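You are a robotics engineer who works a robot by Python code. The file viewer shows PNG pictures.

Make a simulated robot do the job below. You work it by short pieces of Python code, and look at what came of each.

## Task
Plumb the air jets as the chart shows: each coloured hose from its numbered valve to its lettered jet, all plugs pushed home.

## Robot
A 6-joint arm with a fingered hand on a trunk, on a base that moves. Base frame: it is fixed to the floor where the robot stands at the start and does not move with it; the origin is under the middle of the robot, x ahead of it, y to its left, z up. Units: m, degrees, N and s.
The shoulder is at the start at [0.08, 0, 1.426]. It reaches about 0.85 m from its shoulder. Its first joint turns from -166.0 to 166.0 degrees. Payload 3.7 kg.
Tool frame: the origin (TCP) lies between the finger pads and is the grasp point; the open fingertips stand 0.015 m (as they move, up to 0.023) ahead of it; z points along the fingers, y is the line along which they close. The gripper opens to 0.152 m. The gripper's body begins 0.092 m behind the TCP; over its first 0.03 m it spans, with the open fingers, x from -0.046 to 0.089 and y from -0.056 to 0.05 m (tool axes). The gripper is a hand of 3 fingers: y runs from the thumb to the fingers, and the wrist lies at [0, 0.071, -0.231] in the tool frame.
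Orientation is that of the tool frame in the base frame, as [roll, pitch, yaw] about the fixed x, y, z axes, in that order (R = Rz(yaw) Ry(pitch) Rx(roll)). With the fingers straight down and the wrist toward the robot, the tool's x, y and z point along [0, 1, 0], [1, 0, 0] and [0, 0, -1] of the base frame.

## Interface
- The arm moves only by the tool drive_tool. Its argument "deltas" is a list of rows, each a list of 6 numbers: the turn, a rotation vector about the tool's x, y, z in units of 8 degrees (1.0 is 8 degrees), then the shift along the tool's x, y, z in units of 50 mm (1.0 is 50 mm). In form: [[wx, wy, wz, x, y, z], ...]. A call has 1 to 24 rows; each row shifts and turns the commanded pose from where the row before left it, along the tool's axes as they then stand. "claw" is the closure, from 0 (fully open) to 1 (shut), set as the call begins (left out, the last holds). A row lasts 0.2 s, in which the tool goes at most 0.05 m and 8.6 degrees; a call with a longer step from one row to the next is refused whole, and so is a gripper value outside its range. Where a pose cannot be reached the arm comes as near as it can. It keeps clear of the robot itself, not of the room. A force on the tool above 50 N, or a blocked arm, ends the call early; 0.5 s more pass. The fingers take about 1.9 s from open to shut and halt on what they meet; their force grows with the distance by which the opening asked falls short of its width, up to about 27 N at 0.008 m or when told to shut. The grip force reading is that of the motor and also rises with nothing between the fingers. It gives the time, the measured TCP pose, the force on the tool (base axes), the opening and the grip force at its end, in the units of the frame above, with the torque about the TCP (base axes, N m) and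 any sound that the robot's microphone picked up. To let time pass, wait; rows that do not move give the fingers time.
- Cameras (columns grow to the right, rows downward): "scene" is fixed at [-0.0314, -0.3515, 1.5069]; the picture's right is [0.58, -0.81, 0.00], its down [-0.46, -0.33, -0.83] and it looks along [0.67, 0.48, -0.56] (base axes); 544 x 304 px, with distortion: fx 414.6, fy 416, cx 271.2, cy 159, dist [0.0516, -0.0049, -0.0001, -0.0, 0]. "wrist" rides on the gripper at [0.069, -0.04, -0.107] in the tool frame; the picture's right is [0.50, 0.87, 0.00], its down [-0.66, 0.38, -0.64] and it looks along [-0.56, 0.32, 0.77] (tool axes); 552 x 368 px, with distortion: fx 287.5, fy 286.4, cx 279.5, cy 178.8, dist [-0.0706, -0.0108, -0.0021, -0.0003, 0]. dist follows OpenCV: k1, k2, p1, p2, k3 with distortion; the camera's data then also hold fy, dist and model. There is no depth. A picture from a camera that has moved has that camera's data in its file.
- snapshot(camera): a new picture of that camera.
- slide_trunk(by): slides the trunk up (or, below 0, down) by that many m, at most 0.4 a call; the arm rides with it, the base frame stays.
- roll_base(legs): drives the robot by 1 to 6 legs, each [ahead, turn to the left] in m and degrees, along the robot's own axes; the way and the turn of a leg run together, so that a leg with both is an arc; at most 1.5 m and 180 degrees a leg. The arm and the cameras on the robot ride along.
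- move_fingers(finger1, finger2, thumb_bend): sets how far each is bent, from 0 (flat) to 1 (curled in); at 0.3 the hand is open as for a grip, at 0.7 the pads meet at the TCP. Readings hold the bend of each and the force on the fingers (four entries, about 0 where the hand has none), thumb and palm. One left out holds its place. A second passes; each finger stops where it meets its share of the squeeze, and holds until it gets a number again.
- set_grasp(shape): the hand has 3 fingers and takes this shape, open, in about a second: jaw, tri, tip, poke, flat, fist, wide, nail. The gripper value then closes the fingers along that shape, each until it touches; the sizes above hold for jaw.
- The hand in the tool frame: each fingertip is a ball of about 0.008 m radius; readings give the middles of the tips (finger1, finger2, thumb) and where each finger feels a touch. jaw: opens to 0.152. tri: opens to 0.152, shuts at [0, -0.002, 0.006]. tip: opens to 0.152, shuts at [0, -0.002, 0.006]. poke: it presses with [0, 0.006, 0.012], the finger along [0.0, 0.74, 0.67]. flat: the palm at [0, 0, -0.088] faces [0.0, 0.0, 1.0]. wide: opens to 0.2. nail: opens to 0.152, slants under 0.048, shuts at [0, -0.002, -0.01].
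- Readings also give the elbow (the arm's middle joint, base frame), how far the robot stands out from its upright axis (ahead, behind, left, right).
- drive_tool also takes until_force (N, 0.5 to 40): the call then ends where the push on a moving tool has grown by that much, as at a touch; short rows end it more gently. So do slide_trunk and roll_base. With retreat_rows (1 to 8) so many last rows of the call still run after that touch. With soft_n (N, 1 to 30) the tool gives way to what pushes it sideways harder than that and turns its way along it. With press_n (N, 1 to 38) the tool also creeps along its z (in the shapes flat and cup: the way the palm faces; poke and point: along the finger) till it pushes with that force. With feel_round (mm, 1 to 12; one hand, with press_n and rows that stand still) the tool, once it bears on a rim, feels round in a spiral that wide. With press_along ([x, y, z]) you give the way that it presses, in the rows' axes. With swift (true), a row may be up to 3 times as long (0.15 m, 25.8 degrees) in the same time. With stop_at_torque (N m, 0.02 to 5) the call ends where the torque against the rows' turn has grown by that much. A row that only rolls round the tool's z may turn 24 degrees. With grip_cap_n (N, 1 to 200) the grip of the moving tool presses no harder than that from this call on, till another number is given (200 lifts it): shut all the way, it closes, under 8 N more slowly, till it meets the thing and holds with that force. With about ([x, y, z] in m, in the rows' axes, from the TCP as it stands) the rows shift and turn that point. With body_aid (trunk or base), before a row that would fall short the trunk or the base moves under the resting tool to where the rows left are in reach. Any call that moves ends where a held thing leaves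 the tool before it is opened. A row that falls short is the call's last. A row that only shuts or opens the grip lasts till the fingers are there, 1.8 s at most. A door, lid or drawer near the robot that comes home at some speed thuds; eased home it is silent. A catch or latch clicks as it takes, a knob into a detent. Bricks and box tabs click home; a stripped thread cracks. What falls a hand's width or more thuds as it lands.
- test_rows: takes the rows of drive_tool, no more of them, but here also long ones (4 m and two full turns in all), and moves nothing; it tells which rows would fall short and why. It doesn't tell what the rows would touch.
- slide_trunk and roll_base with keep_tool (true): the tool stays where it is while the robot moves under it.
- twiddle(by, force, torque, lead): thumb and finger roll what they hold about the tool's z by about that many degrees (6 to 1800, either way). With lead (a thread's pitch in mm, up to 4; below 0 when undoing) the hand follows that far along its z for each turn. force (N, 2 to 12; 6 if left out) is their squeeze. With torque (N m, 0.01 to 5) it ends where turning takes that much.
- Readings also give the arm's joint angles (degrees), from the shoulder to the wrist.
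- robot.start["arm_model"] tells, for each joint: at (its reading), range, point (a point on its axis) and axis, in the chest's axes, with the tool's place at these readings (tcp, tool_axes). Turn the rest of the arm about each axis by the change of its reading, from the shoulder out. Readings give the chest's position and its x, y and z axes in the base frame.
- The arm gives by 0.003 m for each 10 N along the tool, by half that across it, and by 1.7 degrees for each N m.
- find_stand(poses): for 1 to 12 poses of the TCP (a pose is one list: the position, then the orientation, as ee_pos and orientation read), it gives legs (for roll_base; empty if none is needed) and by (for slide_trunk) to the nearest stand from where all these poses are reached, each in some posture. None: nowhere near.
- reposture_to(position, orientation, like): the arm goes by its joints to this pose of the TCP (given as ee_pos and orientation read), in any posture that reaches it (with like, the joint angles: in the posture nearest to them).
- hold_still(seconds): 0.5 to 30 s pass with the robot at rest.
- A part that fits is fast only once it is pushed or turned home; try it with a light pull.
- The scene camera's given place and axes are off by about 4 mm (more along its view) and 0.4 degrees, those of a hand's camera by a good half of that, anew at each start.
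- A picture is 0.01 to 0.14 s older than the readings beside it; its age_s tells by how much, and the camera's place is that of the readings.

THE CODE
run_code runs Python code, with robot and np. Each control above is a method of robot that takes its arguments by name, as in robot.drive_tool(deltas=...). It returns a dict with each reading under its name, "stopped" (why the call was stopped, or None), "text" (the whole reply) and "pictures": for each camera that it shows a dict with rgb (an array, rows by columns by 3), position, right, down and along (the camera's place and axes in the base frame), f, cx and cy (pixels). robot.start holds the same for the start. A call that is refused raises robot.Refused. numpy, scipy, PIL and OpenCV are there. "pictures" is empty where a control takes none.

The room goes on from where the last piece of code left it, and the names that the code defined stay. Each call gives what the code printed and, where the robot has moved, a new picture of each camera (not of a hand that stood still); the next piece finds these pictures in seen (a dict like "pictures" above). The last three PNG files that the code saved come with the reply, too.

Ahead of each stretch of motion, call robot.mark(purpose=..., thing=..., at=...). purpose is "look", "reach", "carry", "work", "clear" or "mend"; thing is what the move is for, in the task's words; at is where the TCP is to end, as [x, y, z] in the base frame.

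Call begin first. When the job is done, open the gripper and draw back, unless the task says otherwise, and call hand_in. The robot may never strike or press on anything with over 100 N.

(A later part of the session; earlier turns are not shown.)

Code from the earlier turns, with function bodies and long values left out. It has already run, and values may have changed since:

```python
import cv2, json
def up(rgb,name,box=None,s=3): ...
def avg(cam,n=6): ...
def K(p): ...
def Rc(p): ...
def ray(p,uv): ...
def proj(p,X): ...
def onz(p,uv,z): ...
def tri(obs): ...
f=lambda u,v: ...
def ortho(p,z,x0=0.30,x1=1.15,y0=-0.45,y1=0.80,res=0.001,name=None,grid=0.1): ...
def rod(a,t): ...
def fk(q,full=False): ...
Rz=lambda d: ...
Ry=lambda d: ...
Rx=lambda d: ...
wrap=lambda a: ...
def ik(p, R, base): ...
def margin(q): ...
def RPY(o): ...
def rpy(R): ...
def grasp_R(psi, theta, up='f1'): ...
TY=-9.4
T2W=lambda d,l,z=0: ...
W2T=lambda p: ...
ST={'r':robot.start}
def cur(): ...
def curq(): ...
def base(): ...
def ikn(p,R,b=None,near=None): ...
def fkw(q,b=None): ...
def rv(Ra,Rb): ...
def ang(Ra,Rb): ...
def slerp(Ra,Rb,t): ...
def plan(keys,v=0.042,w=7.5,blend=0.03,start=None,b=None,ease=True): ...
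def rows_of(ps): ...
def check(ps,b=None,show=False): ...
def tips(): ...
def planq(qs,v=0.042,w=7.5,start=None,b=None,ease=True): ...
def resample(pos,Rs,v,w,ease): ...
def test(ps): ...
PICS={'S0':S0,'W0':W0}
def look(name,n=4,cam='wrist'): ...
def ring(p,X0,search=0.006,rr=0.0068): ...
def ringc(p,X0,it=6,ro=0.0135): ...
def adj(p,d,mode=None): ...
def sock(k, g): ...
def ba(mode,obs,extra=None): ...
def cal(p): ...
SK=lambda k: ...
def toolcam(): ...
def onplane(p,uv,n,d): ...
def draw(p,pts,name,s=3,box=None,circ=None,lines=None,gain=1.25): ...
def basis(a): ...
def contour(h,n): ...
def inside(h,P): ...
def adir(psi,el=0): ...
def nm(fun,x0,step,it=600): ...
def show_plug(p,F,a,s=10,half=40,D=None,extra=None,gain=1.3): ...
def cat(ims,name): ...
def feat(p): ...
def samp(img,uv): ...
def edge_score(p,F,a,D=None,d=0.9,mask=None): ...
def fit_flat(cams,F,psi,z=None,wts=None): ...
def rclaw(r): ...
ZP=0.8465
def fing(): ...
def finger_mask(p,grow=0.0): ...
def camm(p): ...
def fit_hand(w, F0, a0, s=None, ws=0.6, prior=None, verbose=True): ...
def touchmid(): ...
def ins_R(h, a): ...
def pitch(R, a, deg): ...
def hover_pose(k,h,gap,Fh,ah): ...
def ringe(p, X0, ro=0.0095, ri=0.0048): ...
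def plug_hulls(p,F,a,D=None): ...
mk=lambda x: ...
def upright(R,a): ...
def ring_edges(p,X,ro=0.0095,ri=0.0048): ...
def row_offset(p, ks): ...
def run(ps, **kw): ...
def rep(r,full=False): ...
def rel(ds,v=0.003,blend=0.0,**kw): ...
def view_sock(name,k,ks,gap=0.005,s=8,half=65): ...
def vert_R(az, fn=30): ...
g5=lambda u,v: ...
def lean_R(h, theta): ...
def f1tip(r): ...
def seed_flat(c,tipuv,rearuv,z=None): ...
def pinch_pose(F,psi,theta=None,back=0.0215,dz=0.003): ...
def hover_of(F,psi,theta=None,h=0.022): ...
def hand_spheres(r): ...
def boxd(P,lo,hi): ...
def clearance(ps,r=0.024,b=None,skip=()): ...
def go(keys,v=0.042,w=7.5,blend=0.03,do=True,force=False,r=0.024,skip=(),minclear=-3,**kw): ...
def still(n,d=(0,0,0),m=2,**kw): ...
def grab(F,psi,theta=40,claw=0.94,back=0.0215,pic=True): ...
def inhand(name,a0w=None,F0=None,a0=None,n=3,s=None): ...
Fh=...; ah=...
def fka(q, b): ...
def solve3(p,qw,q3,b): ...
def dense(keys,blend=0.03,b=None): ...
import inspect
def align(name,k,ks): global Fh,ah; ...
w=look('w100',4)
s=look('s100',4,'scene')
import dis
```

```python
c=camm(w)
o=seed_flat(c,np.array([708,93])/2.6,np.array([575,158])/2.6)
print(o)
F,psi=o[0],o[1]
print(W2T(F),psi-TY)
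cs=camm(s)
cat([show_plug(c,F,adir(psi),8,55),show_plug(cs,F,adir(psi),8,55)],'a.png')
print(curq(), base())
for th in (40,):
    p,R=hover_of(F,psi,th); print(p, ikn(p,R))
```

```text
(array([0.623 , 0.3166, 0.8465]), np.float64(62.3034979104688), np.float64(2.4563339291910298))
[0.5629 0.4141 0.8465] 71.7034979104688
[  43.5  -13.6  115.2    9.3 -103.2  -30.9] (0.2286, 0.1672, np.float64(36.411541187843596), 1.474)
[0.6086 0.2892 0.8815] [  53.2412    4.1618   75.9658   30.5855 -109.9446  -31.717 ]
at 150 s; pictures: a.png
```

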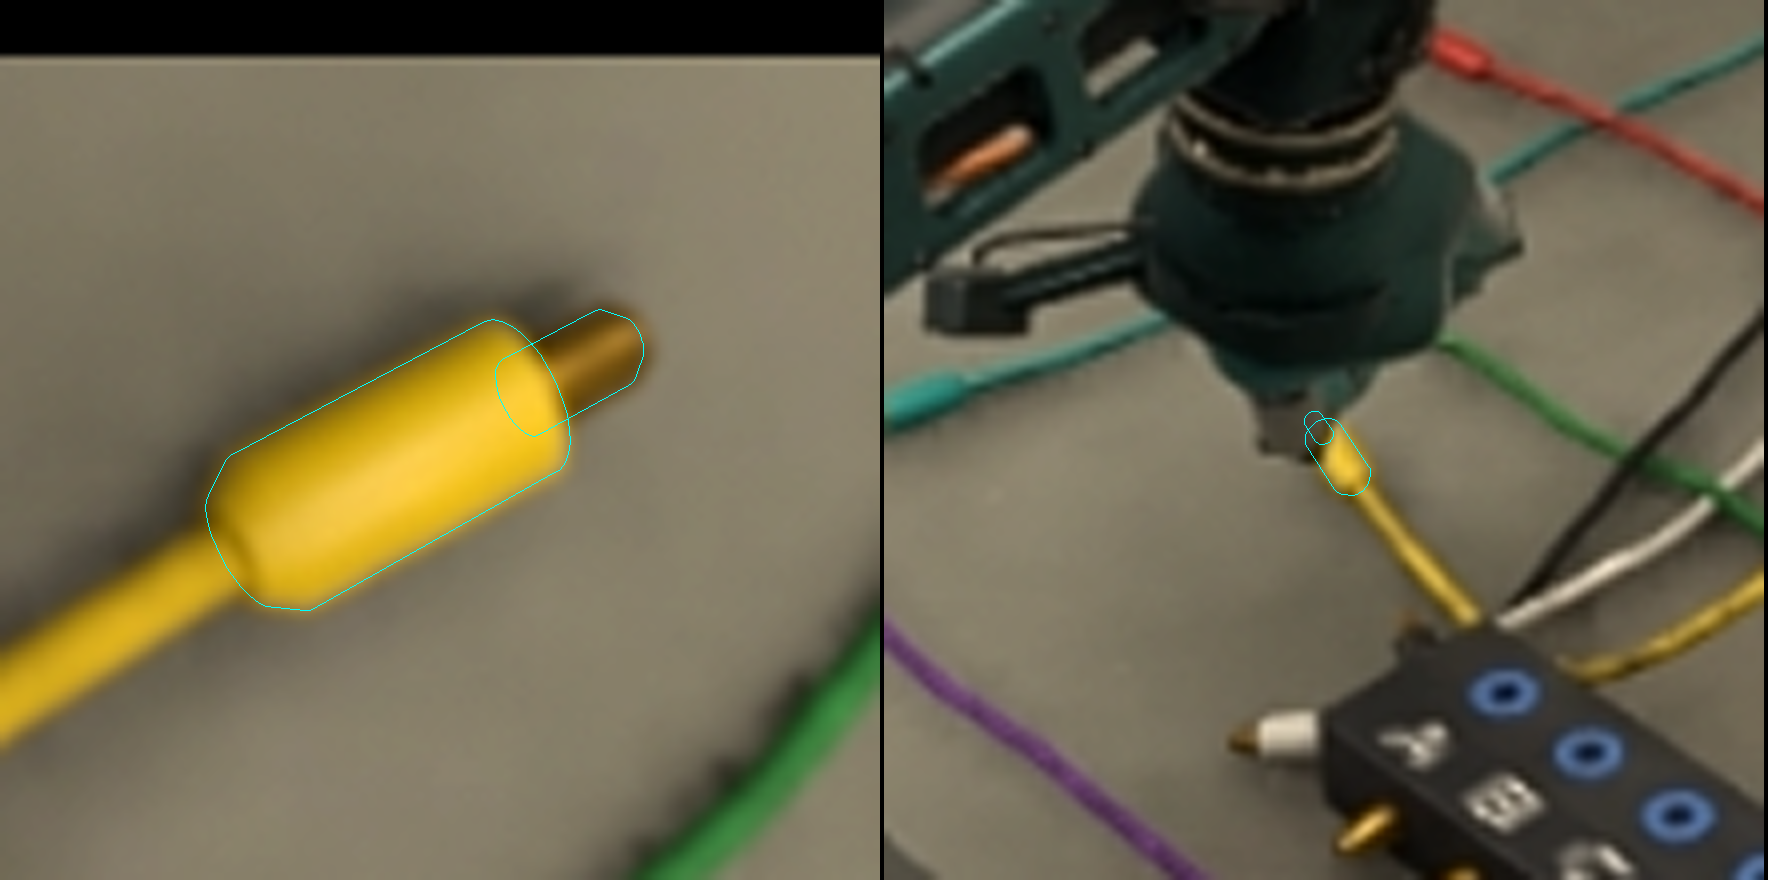

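```python
RO=0.0187
def pp2(F,psi,theta=40,back=0.0205,dz=0.001,r=RO):
    R=grasp_R(psi,theta); M=F-adir(psi)*back+np.array([0,0,dz])
    return M-R@(Rz(30)@np.array([-r/2,0,0.006])),R
p0,R0=pinch_pose(F,psi,40,back=0.0205,dz=0.001); p1,R1=pp2(F,psi,r=0.016); print(np.round((p0-p1)*1e3,2))
p,R=pp2(F,psi); ph=p+[0,0,0.022]
robot.mark(purpose='mend',thing='yellow hose plug',at=list(map(float,p)))
r=go([(ph,R)],claw=rclaw(RO),grip_cap_n=200)
c=camm(look('W49',3)); F,psi,sc=fit_flat([c],F,psi); print(W2T(F),psi-TY,sc, np.round(tips()*1e3,1) if not isinstance(tips(),tuple) else tips())
cat([show_plug(c,F,adir(psi),7,55),cv2.resize(c['rgb'],None,fx=1.8,fy=1.8)],'a.png')
```

```text
[0. 0. 0.]
rows 6 margin 6 maxstep 10 minJ6 102 end [  51.    5.   75.   32. -109.  -30.] | every row is in reach | {'table': (18, 'f2')}
t 152.1 pos [0.6113, 0.2985, 0.8829] ori [149.4, -42.0, 104.0] F [-0.7, 0.3, 0.3] ff [0.0, 0.1, 0.0, 0.0] chz 1.4743 stop  []
[0.5628 0.4134 0.8465] 71.24239151351276 2.2339814712962918 (array([[ 0.0163,  0.0088,  0.0063],
       [-0.0157,  0.0087,  0.0058],
       [-0.0005, -0.0184,  0.0052]]), array([[0.6187, 0.3135, 0.8931],
       [0.6242, 0.2901, 0.872 ],
       [0.5964, 0.3039, 0.8723]]))
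at 152 s; pictures: scene, wrist, a.png
```

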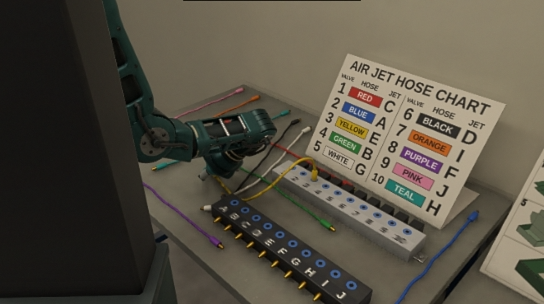

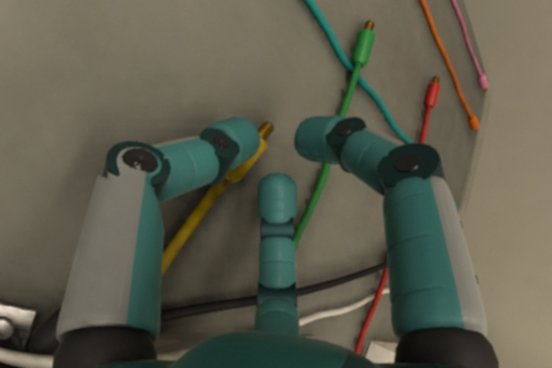

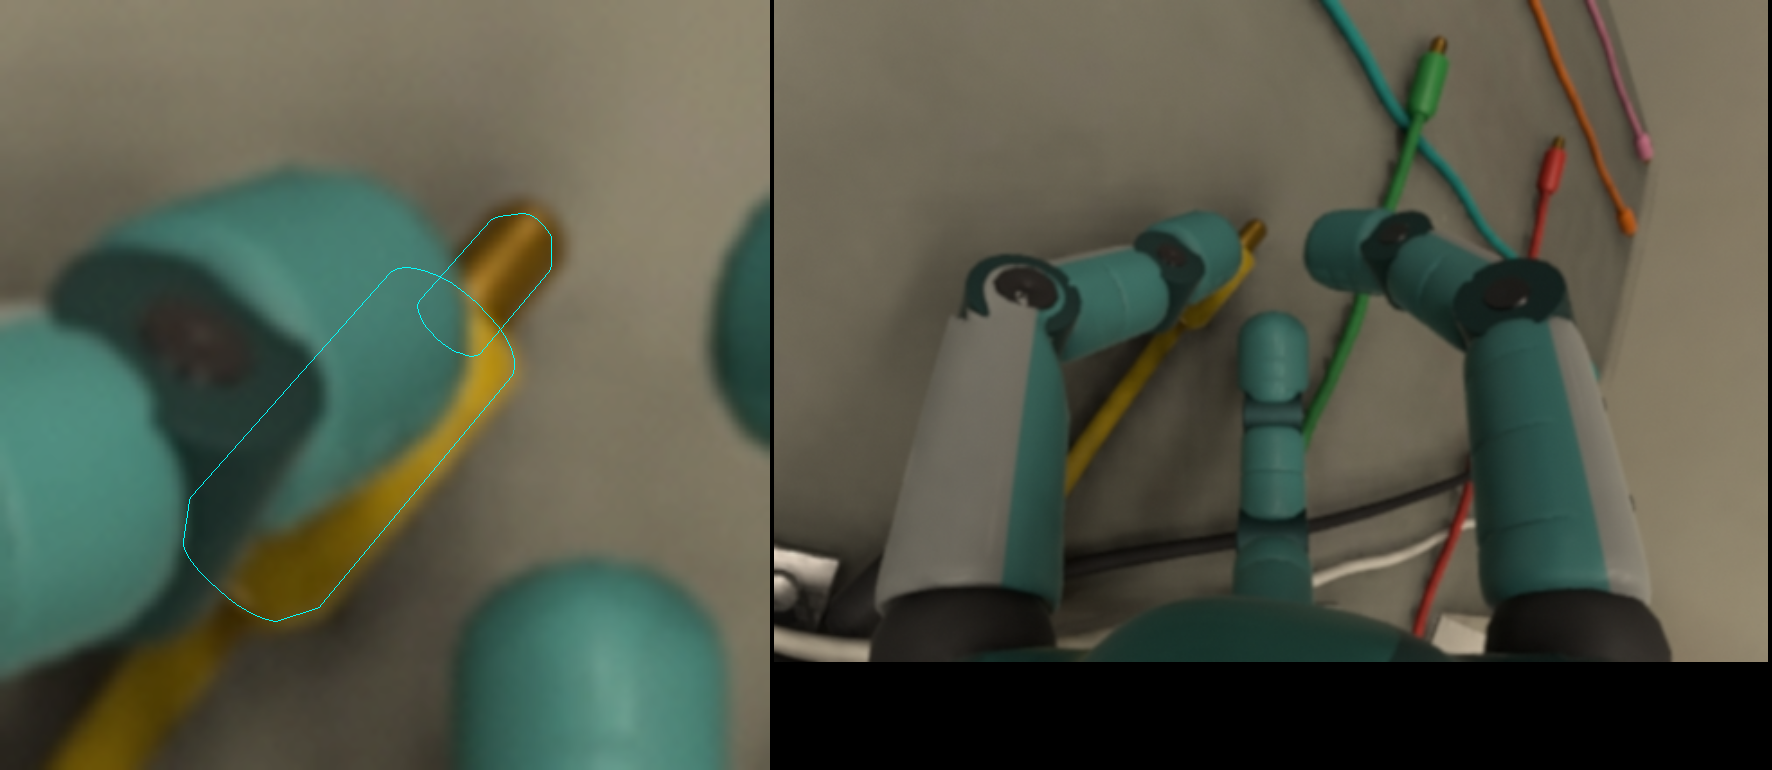

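```python
def down2(F,psi,theta=40,back=0.0205,name='low',show=True):
    p,R=pp2(F,psi,theta,back)
    go([(p+[0,0,0.008],R),(p+[0,0,-0.006],R)],v=0.005,blend=0.003,minclear=-14,until_force=2.5)
    c=camm(look(name,2)); F2,psi2,sc=fit_flat([c],F,psi); tl,tw=tips(); M=(tw[1]+tw[2])/2
    a=adir(psi2); n=np.cross([0,0,1],a)
    print('tips z',np.round((tw[:,2]-ZP)*1e3,1),'mid along/lat',round((M-F2)@a*1e3,1),round((M-F2)@n*1e3,1),'dpsi',round(psi2-psi,1),'sc',round(sc,2))
    return c,F2,psi2
F=(F+o[0])/2; psi=(psi+o[1])/2
c,F2,psi2=down2(F,psi)
cat([show_plug(c,F2,adir(psi2),7,55),cv2.resize(c['rgb'],None,fx=1.8,fy=1.8)],'a.png')
```

```text
rows 7 margin 7 maxstep 2 minJ6 102 end [  51.    7.   66.   30. -102.  -34.] | every row is in reach | {'table': (-10, 'f2'), 'jets': (22, 'palm')}
t 153.9 pos [0.6127, 0.299, 0.8617] ori [149.3, -41.4, 103.7] F [-0.1, -0.3, 0.8] ff [0.0, 0.0, 0.7, 0.0] chz 1.4754 stop stopped in row 7: the force on the tool changed by as much a []
tips z [25.3  4.4  4.2] mid along/lat -22.1 2.4 dpsi 1.3 sc 2.25
at 154 s; pictures: scene, wrist, a.png
```

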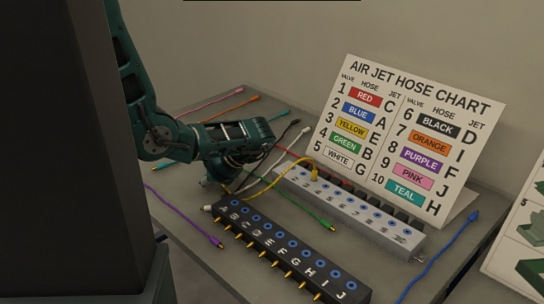

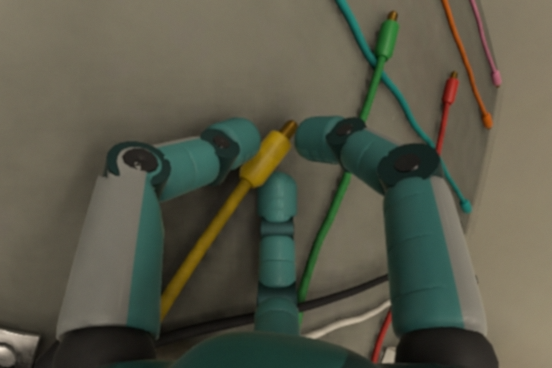

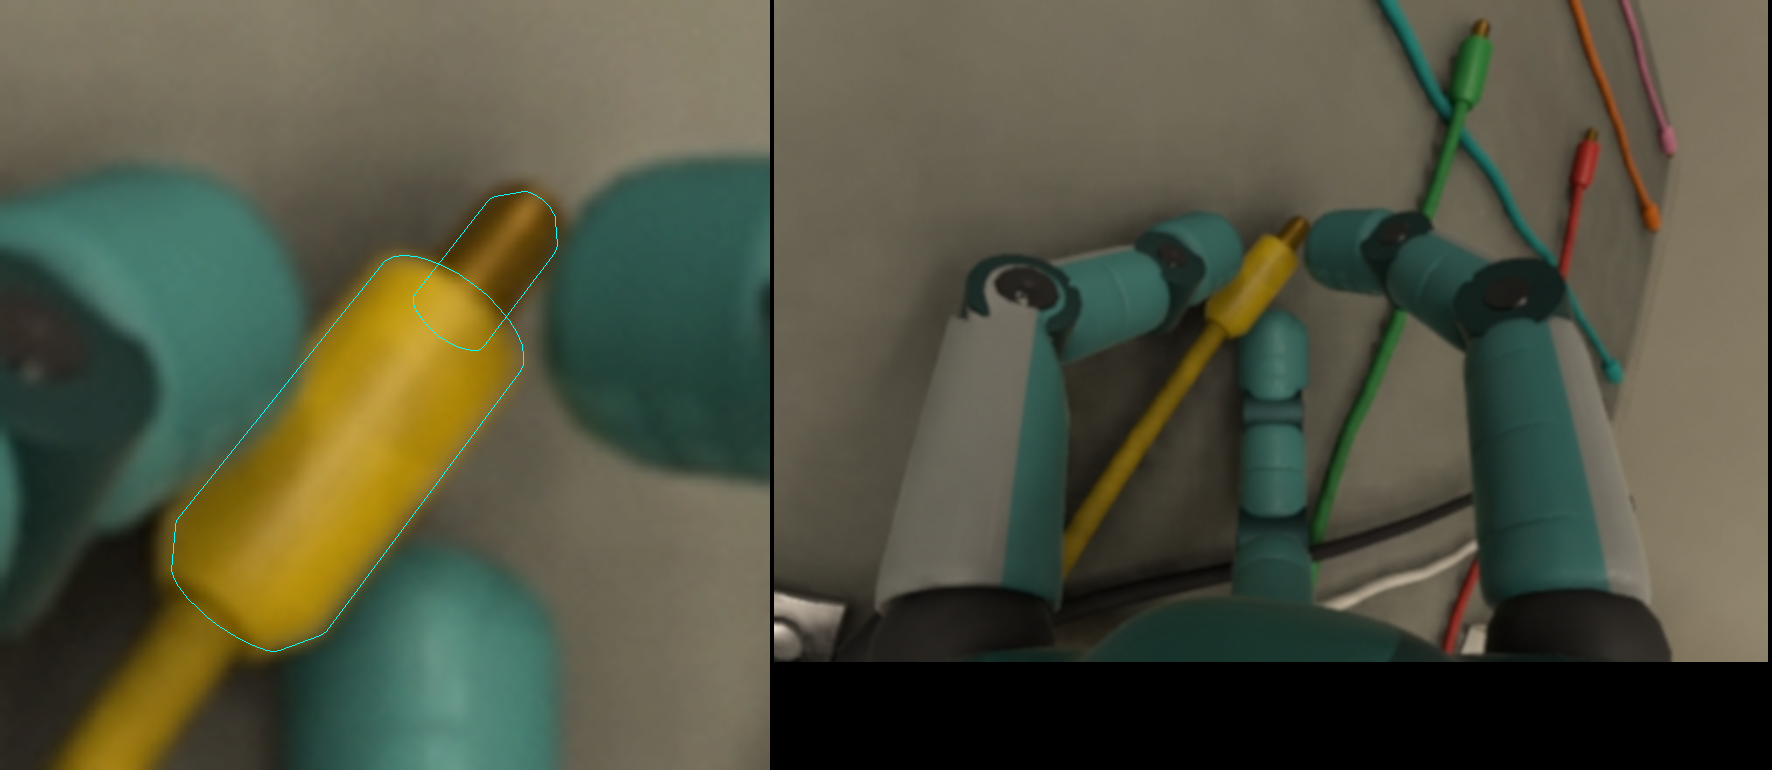

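```python
def geo(Fh,ah):
    tl,tw=tips(); M=(tl[1]+tl[2])/2; u=np.array([0,0,-1.0])-ah*(-ah[2]); u/=np.linalg.norm(u); n=np.cross(u,ah)
    print('tips (along,lat,up) mm:',[np.round([(t-Fh)@ah*1e3,(t-Fh)@n*1e3,(t-Fh)@u*1e3],1).tolist() for t in tl],'theta',round(np.degrees(np.arccos(ah[2])),1))
pe,Re=cur()
c,Fh,ah=inhand('W50',F0=Re.T@(F2-pe),a0=Re.T@adir(psi2))
geo(Fh,ah); print('world F',pe+Re@Fh-[0,0,ZP],Re@ah)
cat([show_plug(c,pe+Re@Fh,Re@ah,9,50)],'a.png')
print(fing())
```

```text
Traceback (most recent call last):
  File "code89", line 5, in <module>
    c,Fh,ah=inhand('W50',F0=Re.T@(F2-pe),a0=Re.T@adir(psi2))
            ~~~~~~^^^^^^^^^^^^^^^^^^^^^^^^^^^^^^^^^^^^^^^^^^
  File "code73", line 13, in inhand
    c=camm(look(name,n)); pe,Re=cur(); m=touchmid()
                                         ~~~~~~~~^^
  File "code33", line 21, in touchmid
    t=ST['r']['touch']; return (np.array(t[1])+np.array(t[2]))/2
                                ~~~~~~~~~~~~~~^~~~~~~~~~~~~~~
TypeError: unsupported operand type(s) for +: 'NoneType' and 'float'
at 154 s; pictures: none, as the robot has not moved
```

```python
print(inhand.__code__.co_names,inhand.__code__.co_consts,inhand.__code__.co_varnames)
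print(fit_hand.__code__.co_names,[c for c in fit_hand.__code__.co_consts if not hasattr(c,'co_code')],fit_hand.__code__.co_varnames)
dis.dis(inhand)
```

```text
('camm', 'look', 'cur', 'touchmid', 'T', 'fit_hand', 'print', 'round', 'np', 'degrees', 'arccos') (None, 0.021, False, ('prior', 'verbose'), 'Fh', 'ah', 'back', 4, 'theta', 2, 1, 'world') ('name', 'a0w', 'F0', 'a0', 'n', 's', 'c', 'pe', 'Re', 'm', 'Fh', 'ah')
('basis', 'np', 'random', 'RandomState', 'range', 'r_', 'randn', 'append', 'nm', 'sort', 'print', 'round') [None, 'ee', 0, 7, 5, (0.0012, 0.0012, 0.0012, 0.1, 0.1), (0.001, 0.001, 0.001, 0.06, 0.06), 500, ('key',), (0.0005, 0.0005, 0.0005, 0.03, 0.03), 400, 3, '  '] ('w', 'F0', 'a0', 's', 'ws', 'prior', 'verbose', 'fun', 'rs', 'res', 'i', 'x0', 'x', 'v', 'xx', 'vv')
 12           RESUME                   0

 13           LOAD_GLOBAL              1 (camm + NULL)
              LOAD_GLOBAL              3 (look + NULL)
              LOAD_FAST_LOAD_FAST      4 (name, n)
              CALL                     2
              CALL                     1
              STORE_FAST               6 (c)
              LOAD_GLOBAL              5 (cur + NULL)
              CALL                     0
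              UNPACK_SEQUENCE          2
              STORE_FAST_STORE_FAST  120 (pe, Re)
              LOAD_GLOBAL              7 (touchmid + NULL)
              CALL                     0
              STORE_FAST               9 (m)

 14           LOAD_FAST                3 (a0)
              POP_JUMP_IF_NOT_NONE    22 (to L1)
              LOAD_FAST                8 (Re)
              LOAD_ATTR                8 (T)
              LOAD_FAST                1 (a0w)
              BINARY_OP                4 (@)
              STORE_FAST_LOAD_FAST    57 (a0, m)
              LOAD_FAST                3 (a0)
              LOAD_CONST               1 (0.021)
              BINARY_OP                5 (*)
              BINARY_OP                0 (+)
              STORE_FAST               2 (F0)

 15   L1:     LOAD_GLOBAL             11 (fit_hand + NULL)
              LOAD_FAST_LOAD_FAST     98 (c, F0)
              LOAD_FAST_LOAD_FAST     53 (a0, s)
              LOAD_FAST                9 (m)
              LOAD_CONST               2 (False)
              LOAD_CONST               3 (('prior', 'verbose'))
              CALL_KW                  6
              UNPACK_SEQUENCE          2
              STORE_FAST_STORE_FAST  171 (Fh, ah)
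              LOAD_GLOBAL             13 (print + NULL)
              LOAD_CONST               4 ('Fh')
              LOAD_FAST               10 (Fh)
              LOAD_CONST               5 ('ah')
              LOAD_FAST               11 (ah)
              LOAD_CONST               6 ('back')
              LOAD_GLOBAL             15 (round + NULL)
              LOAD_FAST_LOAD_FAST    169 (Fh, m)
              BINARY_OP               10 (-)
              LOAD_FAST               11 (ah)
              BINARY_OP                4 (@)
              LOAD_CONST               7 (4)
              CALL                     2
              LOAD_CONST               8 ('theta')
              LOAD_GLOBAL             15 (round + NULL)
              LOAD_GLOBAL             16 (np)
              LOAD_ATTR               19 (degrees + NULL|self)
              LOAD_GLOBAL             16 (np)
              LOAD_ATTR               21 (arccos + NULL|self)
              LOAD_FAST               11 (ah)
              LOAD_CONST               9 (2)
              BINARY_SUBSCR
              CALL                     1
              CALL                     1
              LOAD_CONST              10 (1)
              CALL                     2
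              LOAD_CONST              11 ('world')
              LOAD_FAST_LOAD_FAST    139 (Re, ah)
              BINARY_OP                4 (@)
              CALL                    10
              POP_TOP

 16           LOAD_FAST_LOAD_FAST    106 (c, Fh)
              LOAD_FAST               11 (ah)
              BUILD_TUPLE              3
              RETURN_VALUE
at 154 s; pictures: none, as the robot has not moved
```

```python
print(ST['r']['text'])
c=camm(PICS['W50']); pe,Re=cur()
Fh,ah=fit_hand(c,Re.T@(F2-pe),Re.T@adir(psi2),None,prior=None,verbose=True)
geo(Fh,ah); print('world F',pe+Re@Fh-[0,0,ZP],Re@ah)
t=ST['r']['touch']; tl,tw=tips()
for i in range(3):
    if t[i] is not None and np.ndim(t[i]): print(i,np.round(Re@(np.array(t[i])-tl[i])*1e3,1))
cat([show_plug(c,pe+Re@Fh,Re@ah,9,50)],'a.png')
```

```text
time_s: 153.9
ee_pos: [0.6127, 0.299, 0.8617]
orientation: [149.3, -41.4, 103.7]
force: [-0.1, -0.3, 0.8]
wrist_torque: [-0.04, 0.0, 0.01]
grip_width: 0.0201
finger_force: 0.1
shape: jaw
bend: [0.65, 0.65, 0.65]
finger forces: [0.0, 0.0, 0.0, 0.1, 0.7, 0.0]
fingertips: [[0.0163, 0.0088, 0.0063], [-0.0157, 0.0087, 0.0058], [-0.0002, -0.0175, 0.0064]]
touch: [-, -, [-0.005, -0.0205, 0.0156]]
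joint angles: [51.5, 5.6, 0.0, 69.5, 30.8, -104.5, -32.4]
elbow: [0.3578, 0.1981, 1.1374]
joints allow a turn about the tool's z of: [200.0, -130.0]
trunk travel left (down, up): [-0.835, 0.005]
robot x, y, heading: [0.2286, 0.1678, 36.3]
stands out: [0.417, 0.268, 0.304, 0.306]
chest position: [0.2291, 0.1667, 1.4754]
chest axes: [[0.8048, 0.5936, -0.0005], [-0.5936, 0.8048, 0.0002], [0.0005, 0.0001, 1.0]]
stopped in row 7: the force on the tool changed by as much as was asked; the commanded pose now lies on the row's line, as far along as the tool got
   [-0.0004  0.0032  0.0274] [0.6548 0.2843 0.7003] -2.305
   [0.0003 0.0029 0.0265] [0.638  0.3011 0.7088] -2.304
   [0.     0.0029 0.0268] [0.6149 0.2997 0.7294] -2.299
tips (along,lat,up) mm: [[-2.3, 1.5, 27.4], [-23.6, -11.1, 7.1], [-20.5, 19.1, 9.3]] theta 45.5
world F [ 0.6256  0.3168 -0.0015] [0.397  0.9134 0.0901]
2 [  1.4   3.1 -10.3]
at 154 s; pictures: a.png
```

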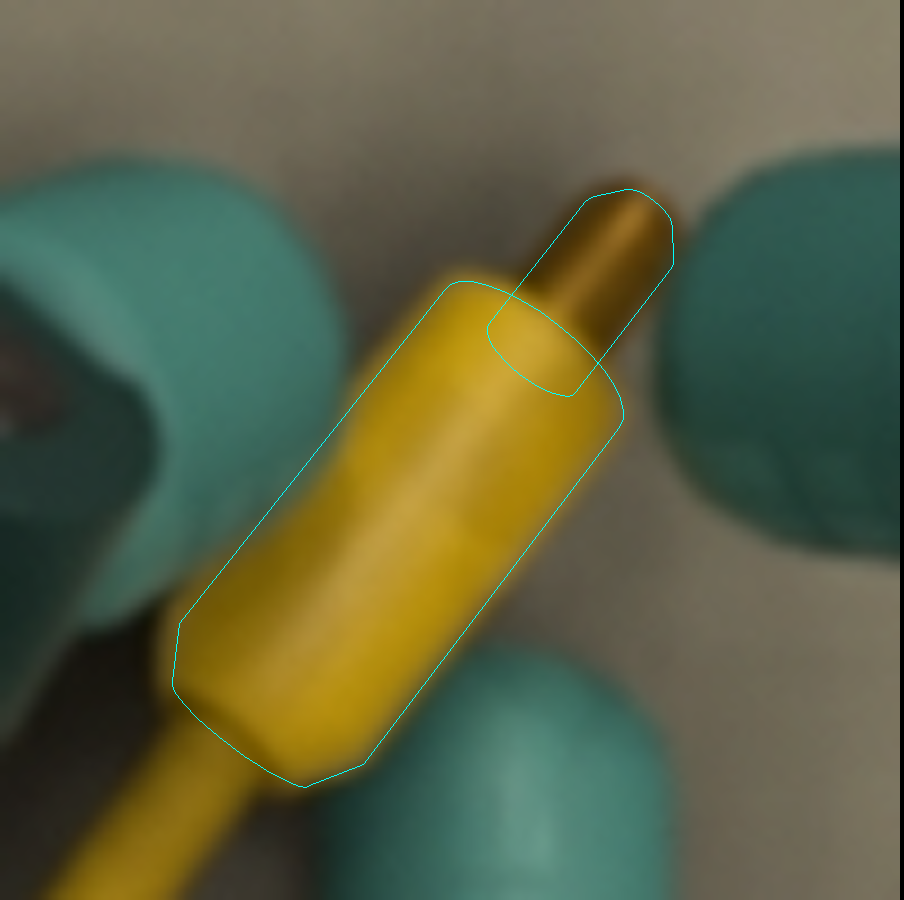

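```python
def mf(**kw):
    r=robot.move_fingers(**kw); ST['r']=r; rep(r); 
    tl,tw=tips(); print('tips',np.round(tl*1e3,1).tolist(),'d2t',round(np.linalg.norm(tl[1]-tl[2])*1e3,1),'touch',[np.round(np.array(t)*1e3,1).tolist() if t is not None and np.ndim(t) else None for t in r.get('touch',[])] if r.get('touch') is not None else None, r['finger forces'] if 'finger forces' in r else '')
    return r
r=mf(finger1=0.66,finger2=0.75)
c=camm(look('W51',3)); F2,psi2,sc=fit_flat([c],F2,psi2)
cat([show_plug(c,F2,adir(psi2),9,50),cv2.resize(c['rgb'],None,fx=1.8,fy=1.8)],'a.png')
```

```text
t 155.2 pos [0.6124, 0.299, 0.862] ori [149.1, -41.5, 103.8] F [-0.6, -0.1, 1.1] ff [0.1, 0.0, 0.9, 0.0] chz 1.4744 stop  ['mean force: [-0.06, -0.4, 1.41]']
tips [[14.3, 8.1, 6.0], [4.1, -1.3, -2.2], [0.0, -19.0, 6.1]] d2t 20.0 touch [None, None, [-4.9, -20.1, 16.3]] [0.1, 0.0, 0.0, 0.0, 0.9, 0.0]
at 155 s; pictures: scene, wrist, a.png
```

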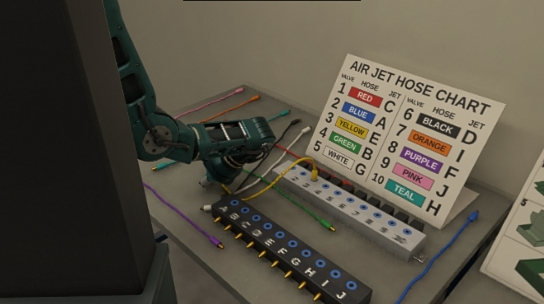

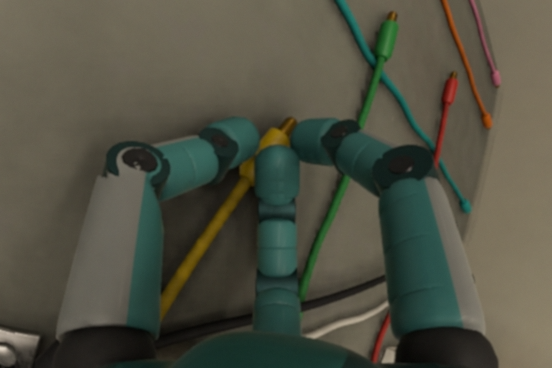

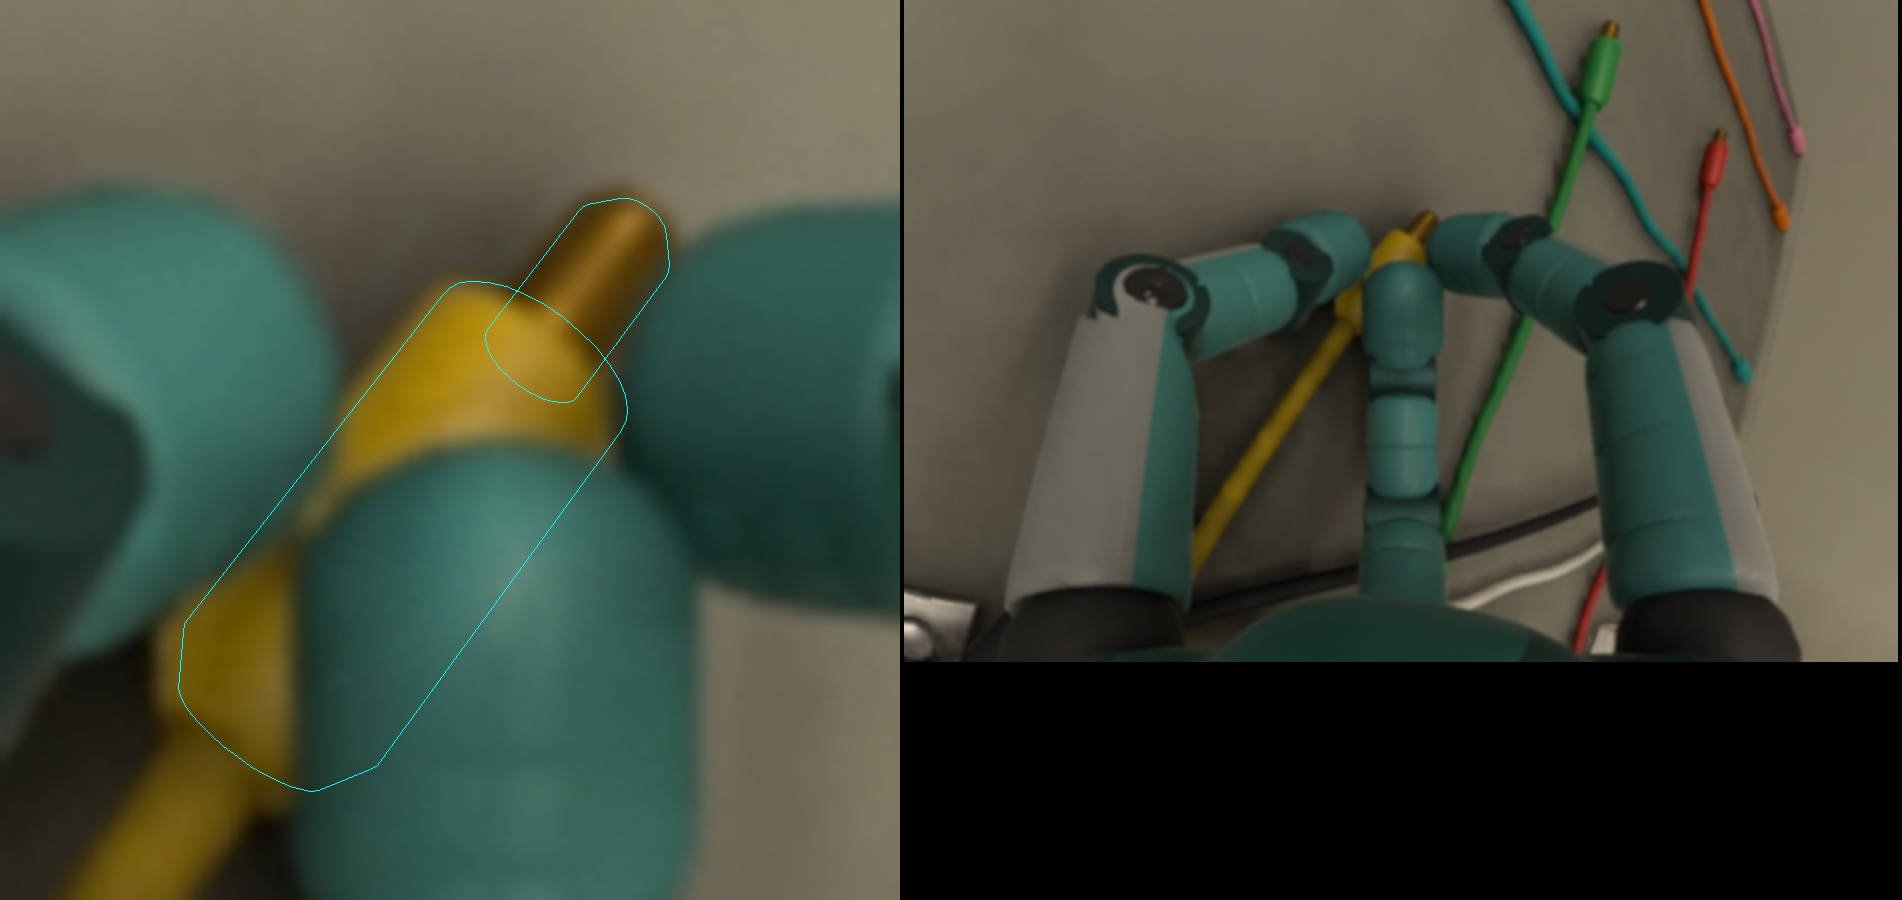

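```python
r=rel([(0,0,0.010)],v=0.01)
r=still(2,claw=rclaw(0.0195),grip_cap_n=9)
c=camm(look('W52',3)); F2,psi2,sc=fit_flat([c],F2,psi2); print(W2T(F2),psi2-TY,sc)
cat([show_plug(c,F2,adir(psi2),9,50),cv2.resize(c['rgb'],None,fx=1.8,fy=1.8)],'a.png')
```

```text
t 156.0 pos [0.6128, 0.2991, 0.8708] ori [149.1, -41.5, 103.7] F [-0.3, 0.0, -0.2] ff [0.1, 0.1, 0.0, 0.0] chz 1.4744 stop  []
t 156.8 pos [0.613, 0.2989, 0.8708] ori [149.1, -41.5, 103.7] F [0.3, 1.0, -2.0] ff [0.0, 0.0, 0.0, 0.0] chz 1.4744 stop  ['mean force: [0.12, -0.53, 0.08]']
[0.5623 0.4146 0.8465] 70.98802336521088 2.314669561380119
at 157 s; pictures: scene, wrist, a.png
```

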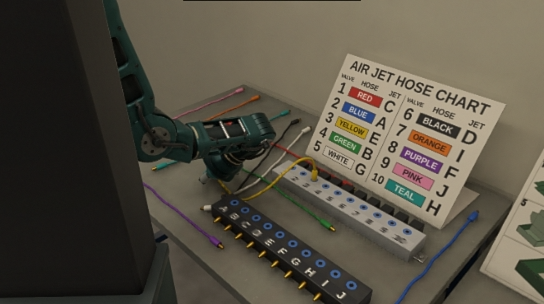

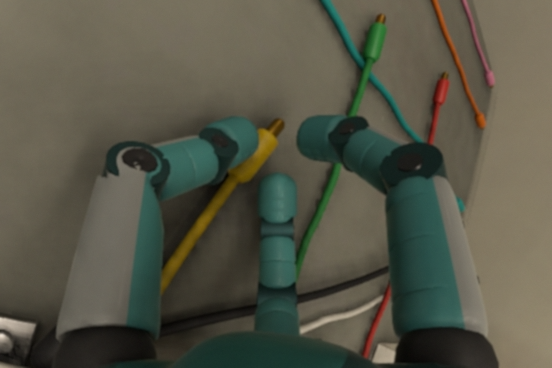

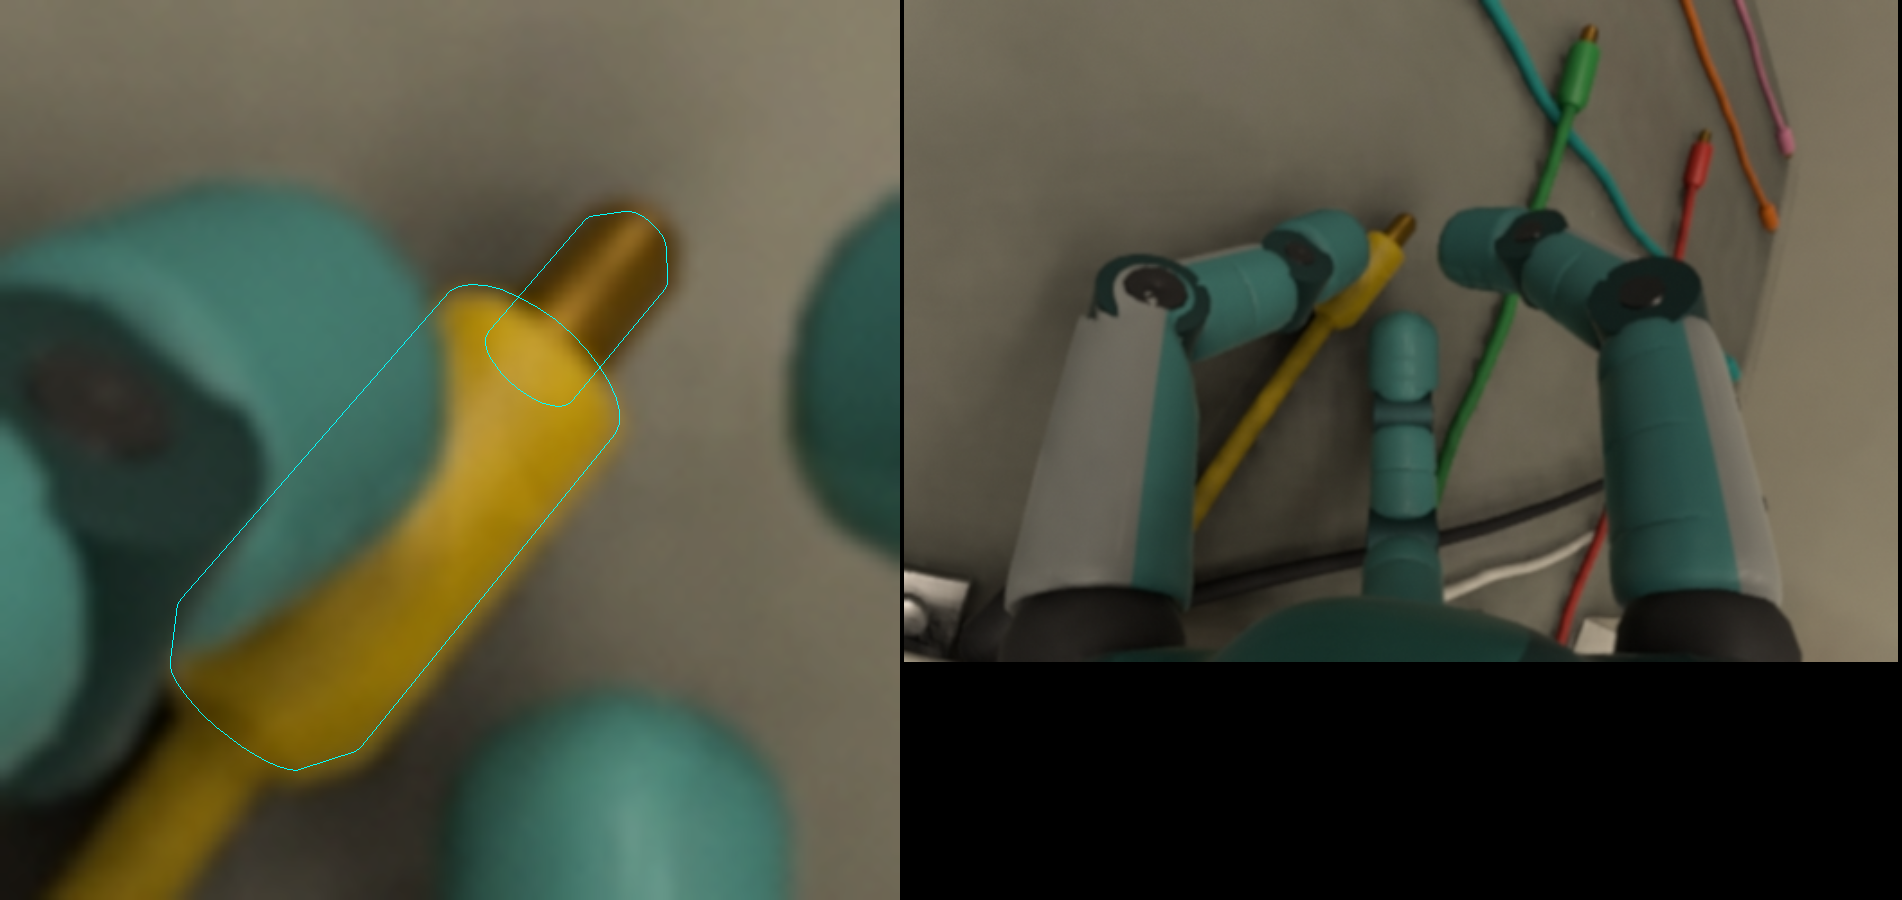

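```python
def tt():
    r=ST['r']; tl,tw=tips(); t=r.get('touch')
    u=np.array([0.663,0.383,-0.643]); n=np.array([0.5,-0.866,0]); a=np.cross(n,u)*-1
    if a[2]<0:a=-a
    B=np.array([a,n,u])
    print('tips',np.round(tl*1e3,1).tolist(),'d2t',round(np.linalg.norm(tl[1]-tl[2])*1e3,1),'forces',r.get('finger forces'))
    if t is not None:
        for i in range(3):
            if t[i] is not None and np.ndim(t[i]): print('  touch',i,'(a,n,u)',np.round(B@np.array(t[i])*1e3,1),'rel tip',np.round(B@(np.array(t[i])-tl[i])*1e3,1))
c,F2,psi2=down2(F2,psi2)
tt()
r=still(6,(0,0,-0.003),claw=0.93)
tt()
c=camm(look('W53',3)); F3,psi3,sc=fit_flat([c],F2,psi2)
cat([show_plug(c,F3,adir(psi3),9,50),cv2.resize(c['rgb'],None,fx=1.8,fy=1.8)],'a.png')
```

```text
rows 6 margin 9 maxstep 1 minJ6 102 end [  51.    6.   66.   31. -102.  -33.] | every row is in reach | {'table': (-10, 'f2'), 'jets': (22, 'palm')}
t 158.3 pos [0.6126, 0.2999, 0.8611] ori [149.4, -41.5, 103.0] F [0.2, 1.0, 0.3] ff [0.0, 0.1, 0.2, 0.0] chz 1.4744 stop stopped in row 5: the force on the tool changed by as much a []
tips z [25.9  3.9  3.6] mid along/lat -21.5 1.2 dpsi 2.0 sc 2.33
tips [[16.6, 10.4, 5.7], [-16.5, 10.3, 5.7], [0.0, -19.6, 5.4]] d2t 34.2 forces [0.0, 0.1, 0.1, 0.1, 0.2, 0.0]
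t 159.6 pos [0.6116, 0.3005, 0.8589] ori [149.2, -41.7, 103.1] F [-0.9, 0.0, 3.8] ff [5.0, 7.0, 7.5, 0.1] chz 1.4749 stop  ['mean force: [-0.59, 0.45, 3.33]']
tips [[3.4, 1.8, 1.7], [-11.6, 6.9, 4.6], [0.4, -14.9, 5.9]] d2t 24.9 forces [5.0, 7.0, 0.1, 0.0, 7.5, 0.1]
  touch 0 (a,n,u) [ 8.5 -0.3 -5.3] rel tip [ 4.7 -0.5 -7.1]
  touch 1 (a,n,u) [ -1.1  -5.8 -10.1] rel tip [-0.3  6.  -2.1]
  touch 2 (a,n,u) [  0.6   7.1 -11. ] rel tip [ 0.7 -6.  -1.8]
at 160 s; pictures: scene, wrist, a.png
```

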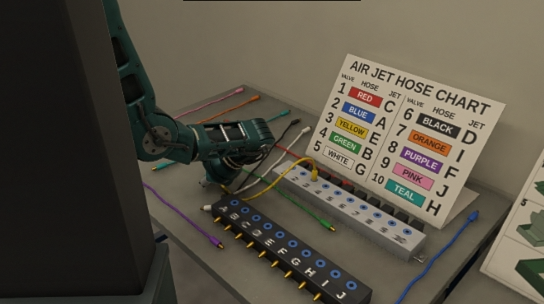

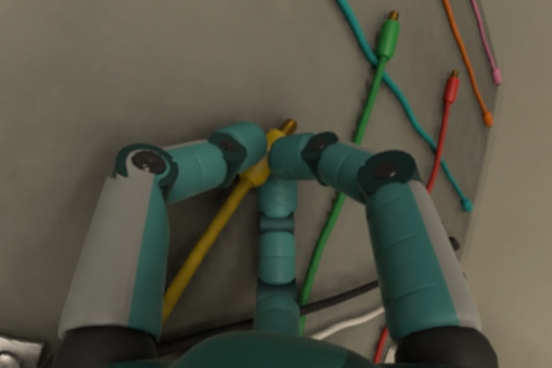

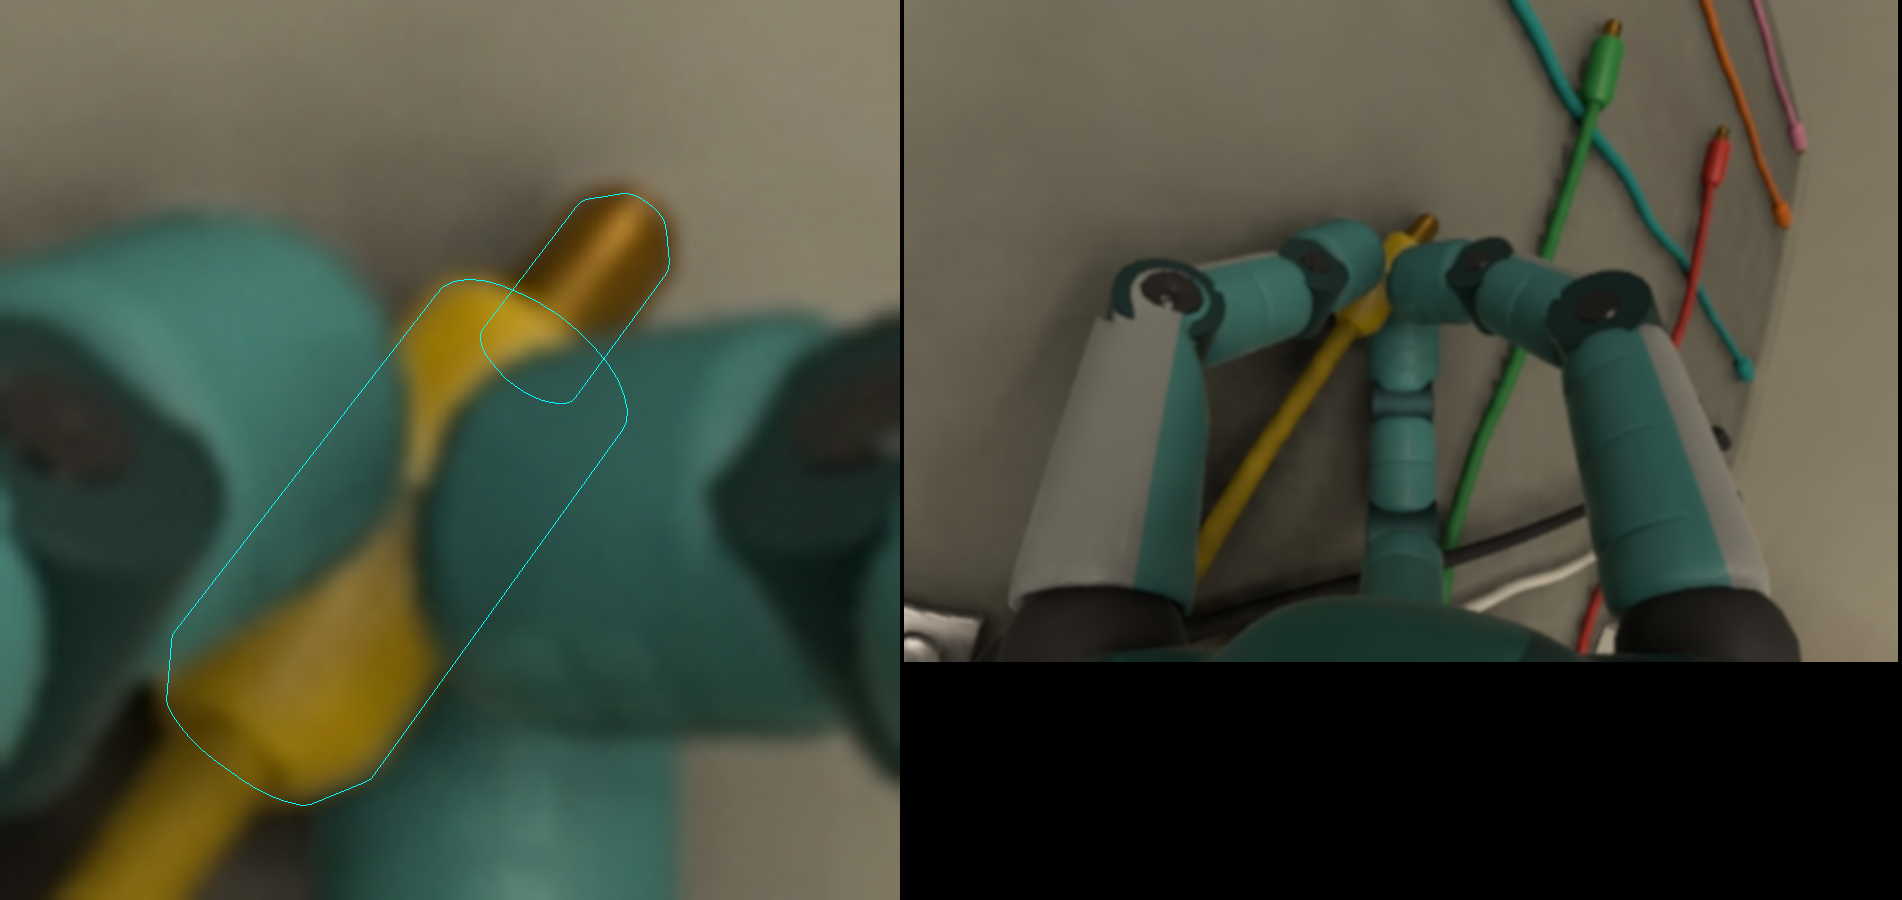

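```python
r=mf(finger1=0.66); tt()
```

```text
t 160.5 pos [0.6118, 0.3005, 0.8586] ori [149.1, -41.5, 103.2] F [-0.8, 0.8, 2.5] ff [0.0, 8.1, 10.5, 0.1] chz 1.4749 stop  ['mean force: [-0.72, 0.21, 2.95]']
tips [[10.7, 6.1, 1.6], [-11.6, 6.9, 4.6], [0.4, -15.5, 5.6]] d2t 25.4 touch [None, [-9.6, 1.5, 6.1], [-4.2, -11.4, 9.4]] [0.0, 8.1, 0.0, 0.1, 10.5, 0.1]
tips [[10.7, 6.1, 1.6], [-11.6, 6.9, 4.6], [0.4, -15.5, 5.6]] d2t 25.4 forces [0.0, 8.1, 0.0, 0.1, 10.5, 0.1]
  touch 1 (a,n,u) [-0.2 -6.1 -9.7] rel tip [ 0.5  5.7 -1.7]
  touch 2 (a,n,u) [  1.2   7.8 -13.2] rel tip [ 1.7 -5.9 -3.9]
at 161 s; pictures: scene, wrist
```

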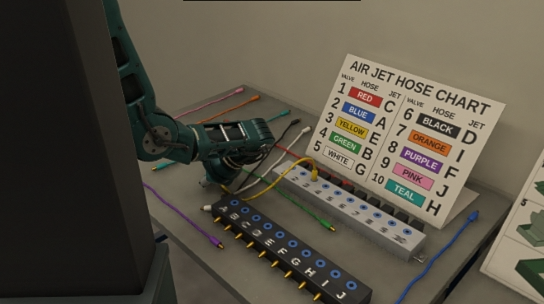

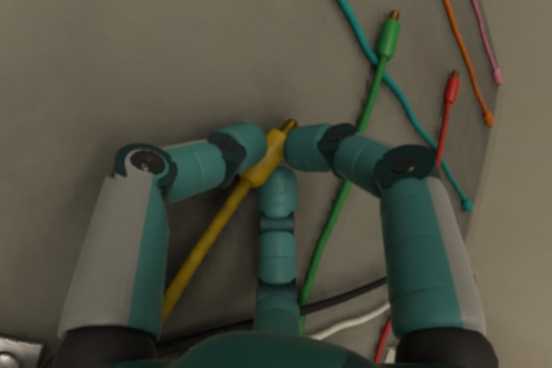

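```python
robot.mark(purpose='carry',thing='yellow hose plug to jet E',at=[0.4985,0.0208,0.9166])
pe,Re=cur(); F0=Re.T@(F3-pe); a0=Re.T@adir(psi3)
r=rel([(0,0,0.024)],v=0.012); tt()
c,Fh,ah=inhand('W54',F0=F0,a0=a0); geo(Fh,ah)
pe,Re=cur(); cat([show_plug(c,pe+Re@Fh,Re@ah,9,50),cv2.resize(c['rgb'],None,fx=1.8,fy=1.8)],'a.png')
```

```text
t 161.6 pos [0.6131, 0.3005, 0.8809] ori [149.2, -41.5, 103.2] F [-0.4, 0.5, -0.7] ff [0.1, 7.5, 7.1, 0.1] chz 1.4735 stop  []
tips [[11.9, 7.8, 2.8], [-11.0, 6.4, 5.7], [-0.9, -14.6, 6.0]] d2t 23.3 forces [0.1, 7.5, 0.1, 0.0, 7.1, 0.1]
  touch 1 (a,n,u) [-0.9 -5.4 -9.8] rel tip [-1.2  5.7 -1.3]
  touch 2 (a,n,u) [ -0.9   8.2 -11.5] rel tip [-0.3 -4.  -1.4]
Fh [0.004  0.0016 0.0226] ah [0.5564 0.3542 0.7516] back 0.0209 theta 41.3 world [0.5055 0.8626 0.021 ]
tips (along,lat,up) mm: [[-8.2, -1.0, 20.6], [-19.3, -12.1, 3.6], [-20.9, 11.0, 1.3]] theta 41.3
at 162 s; pictures: scene, wrist, a.png
```

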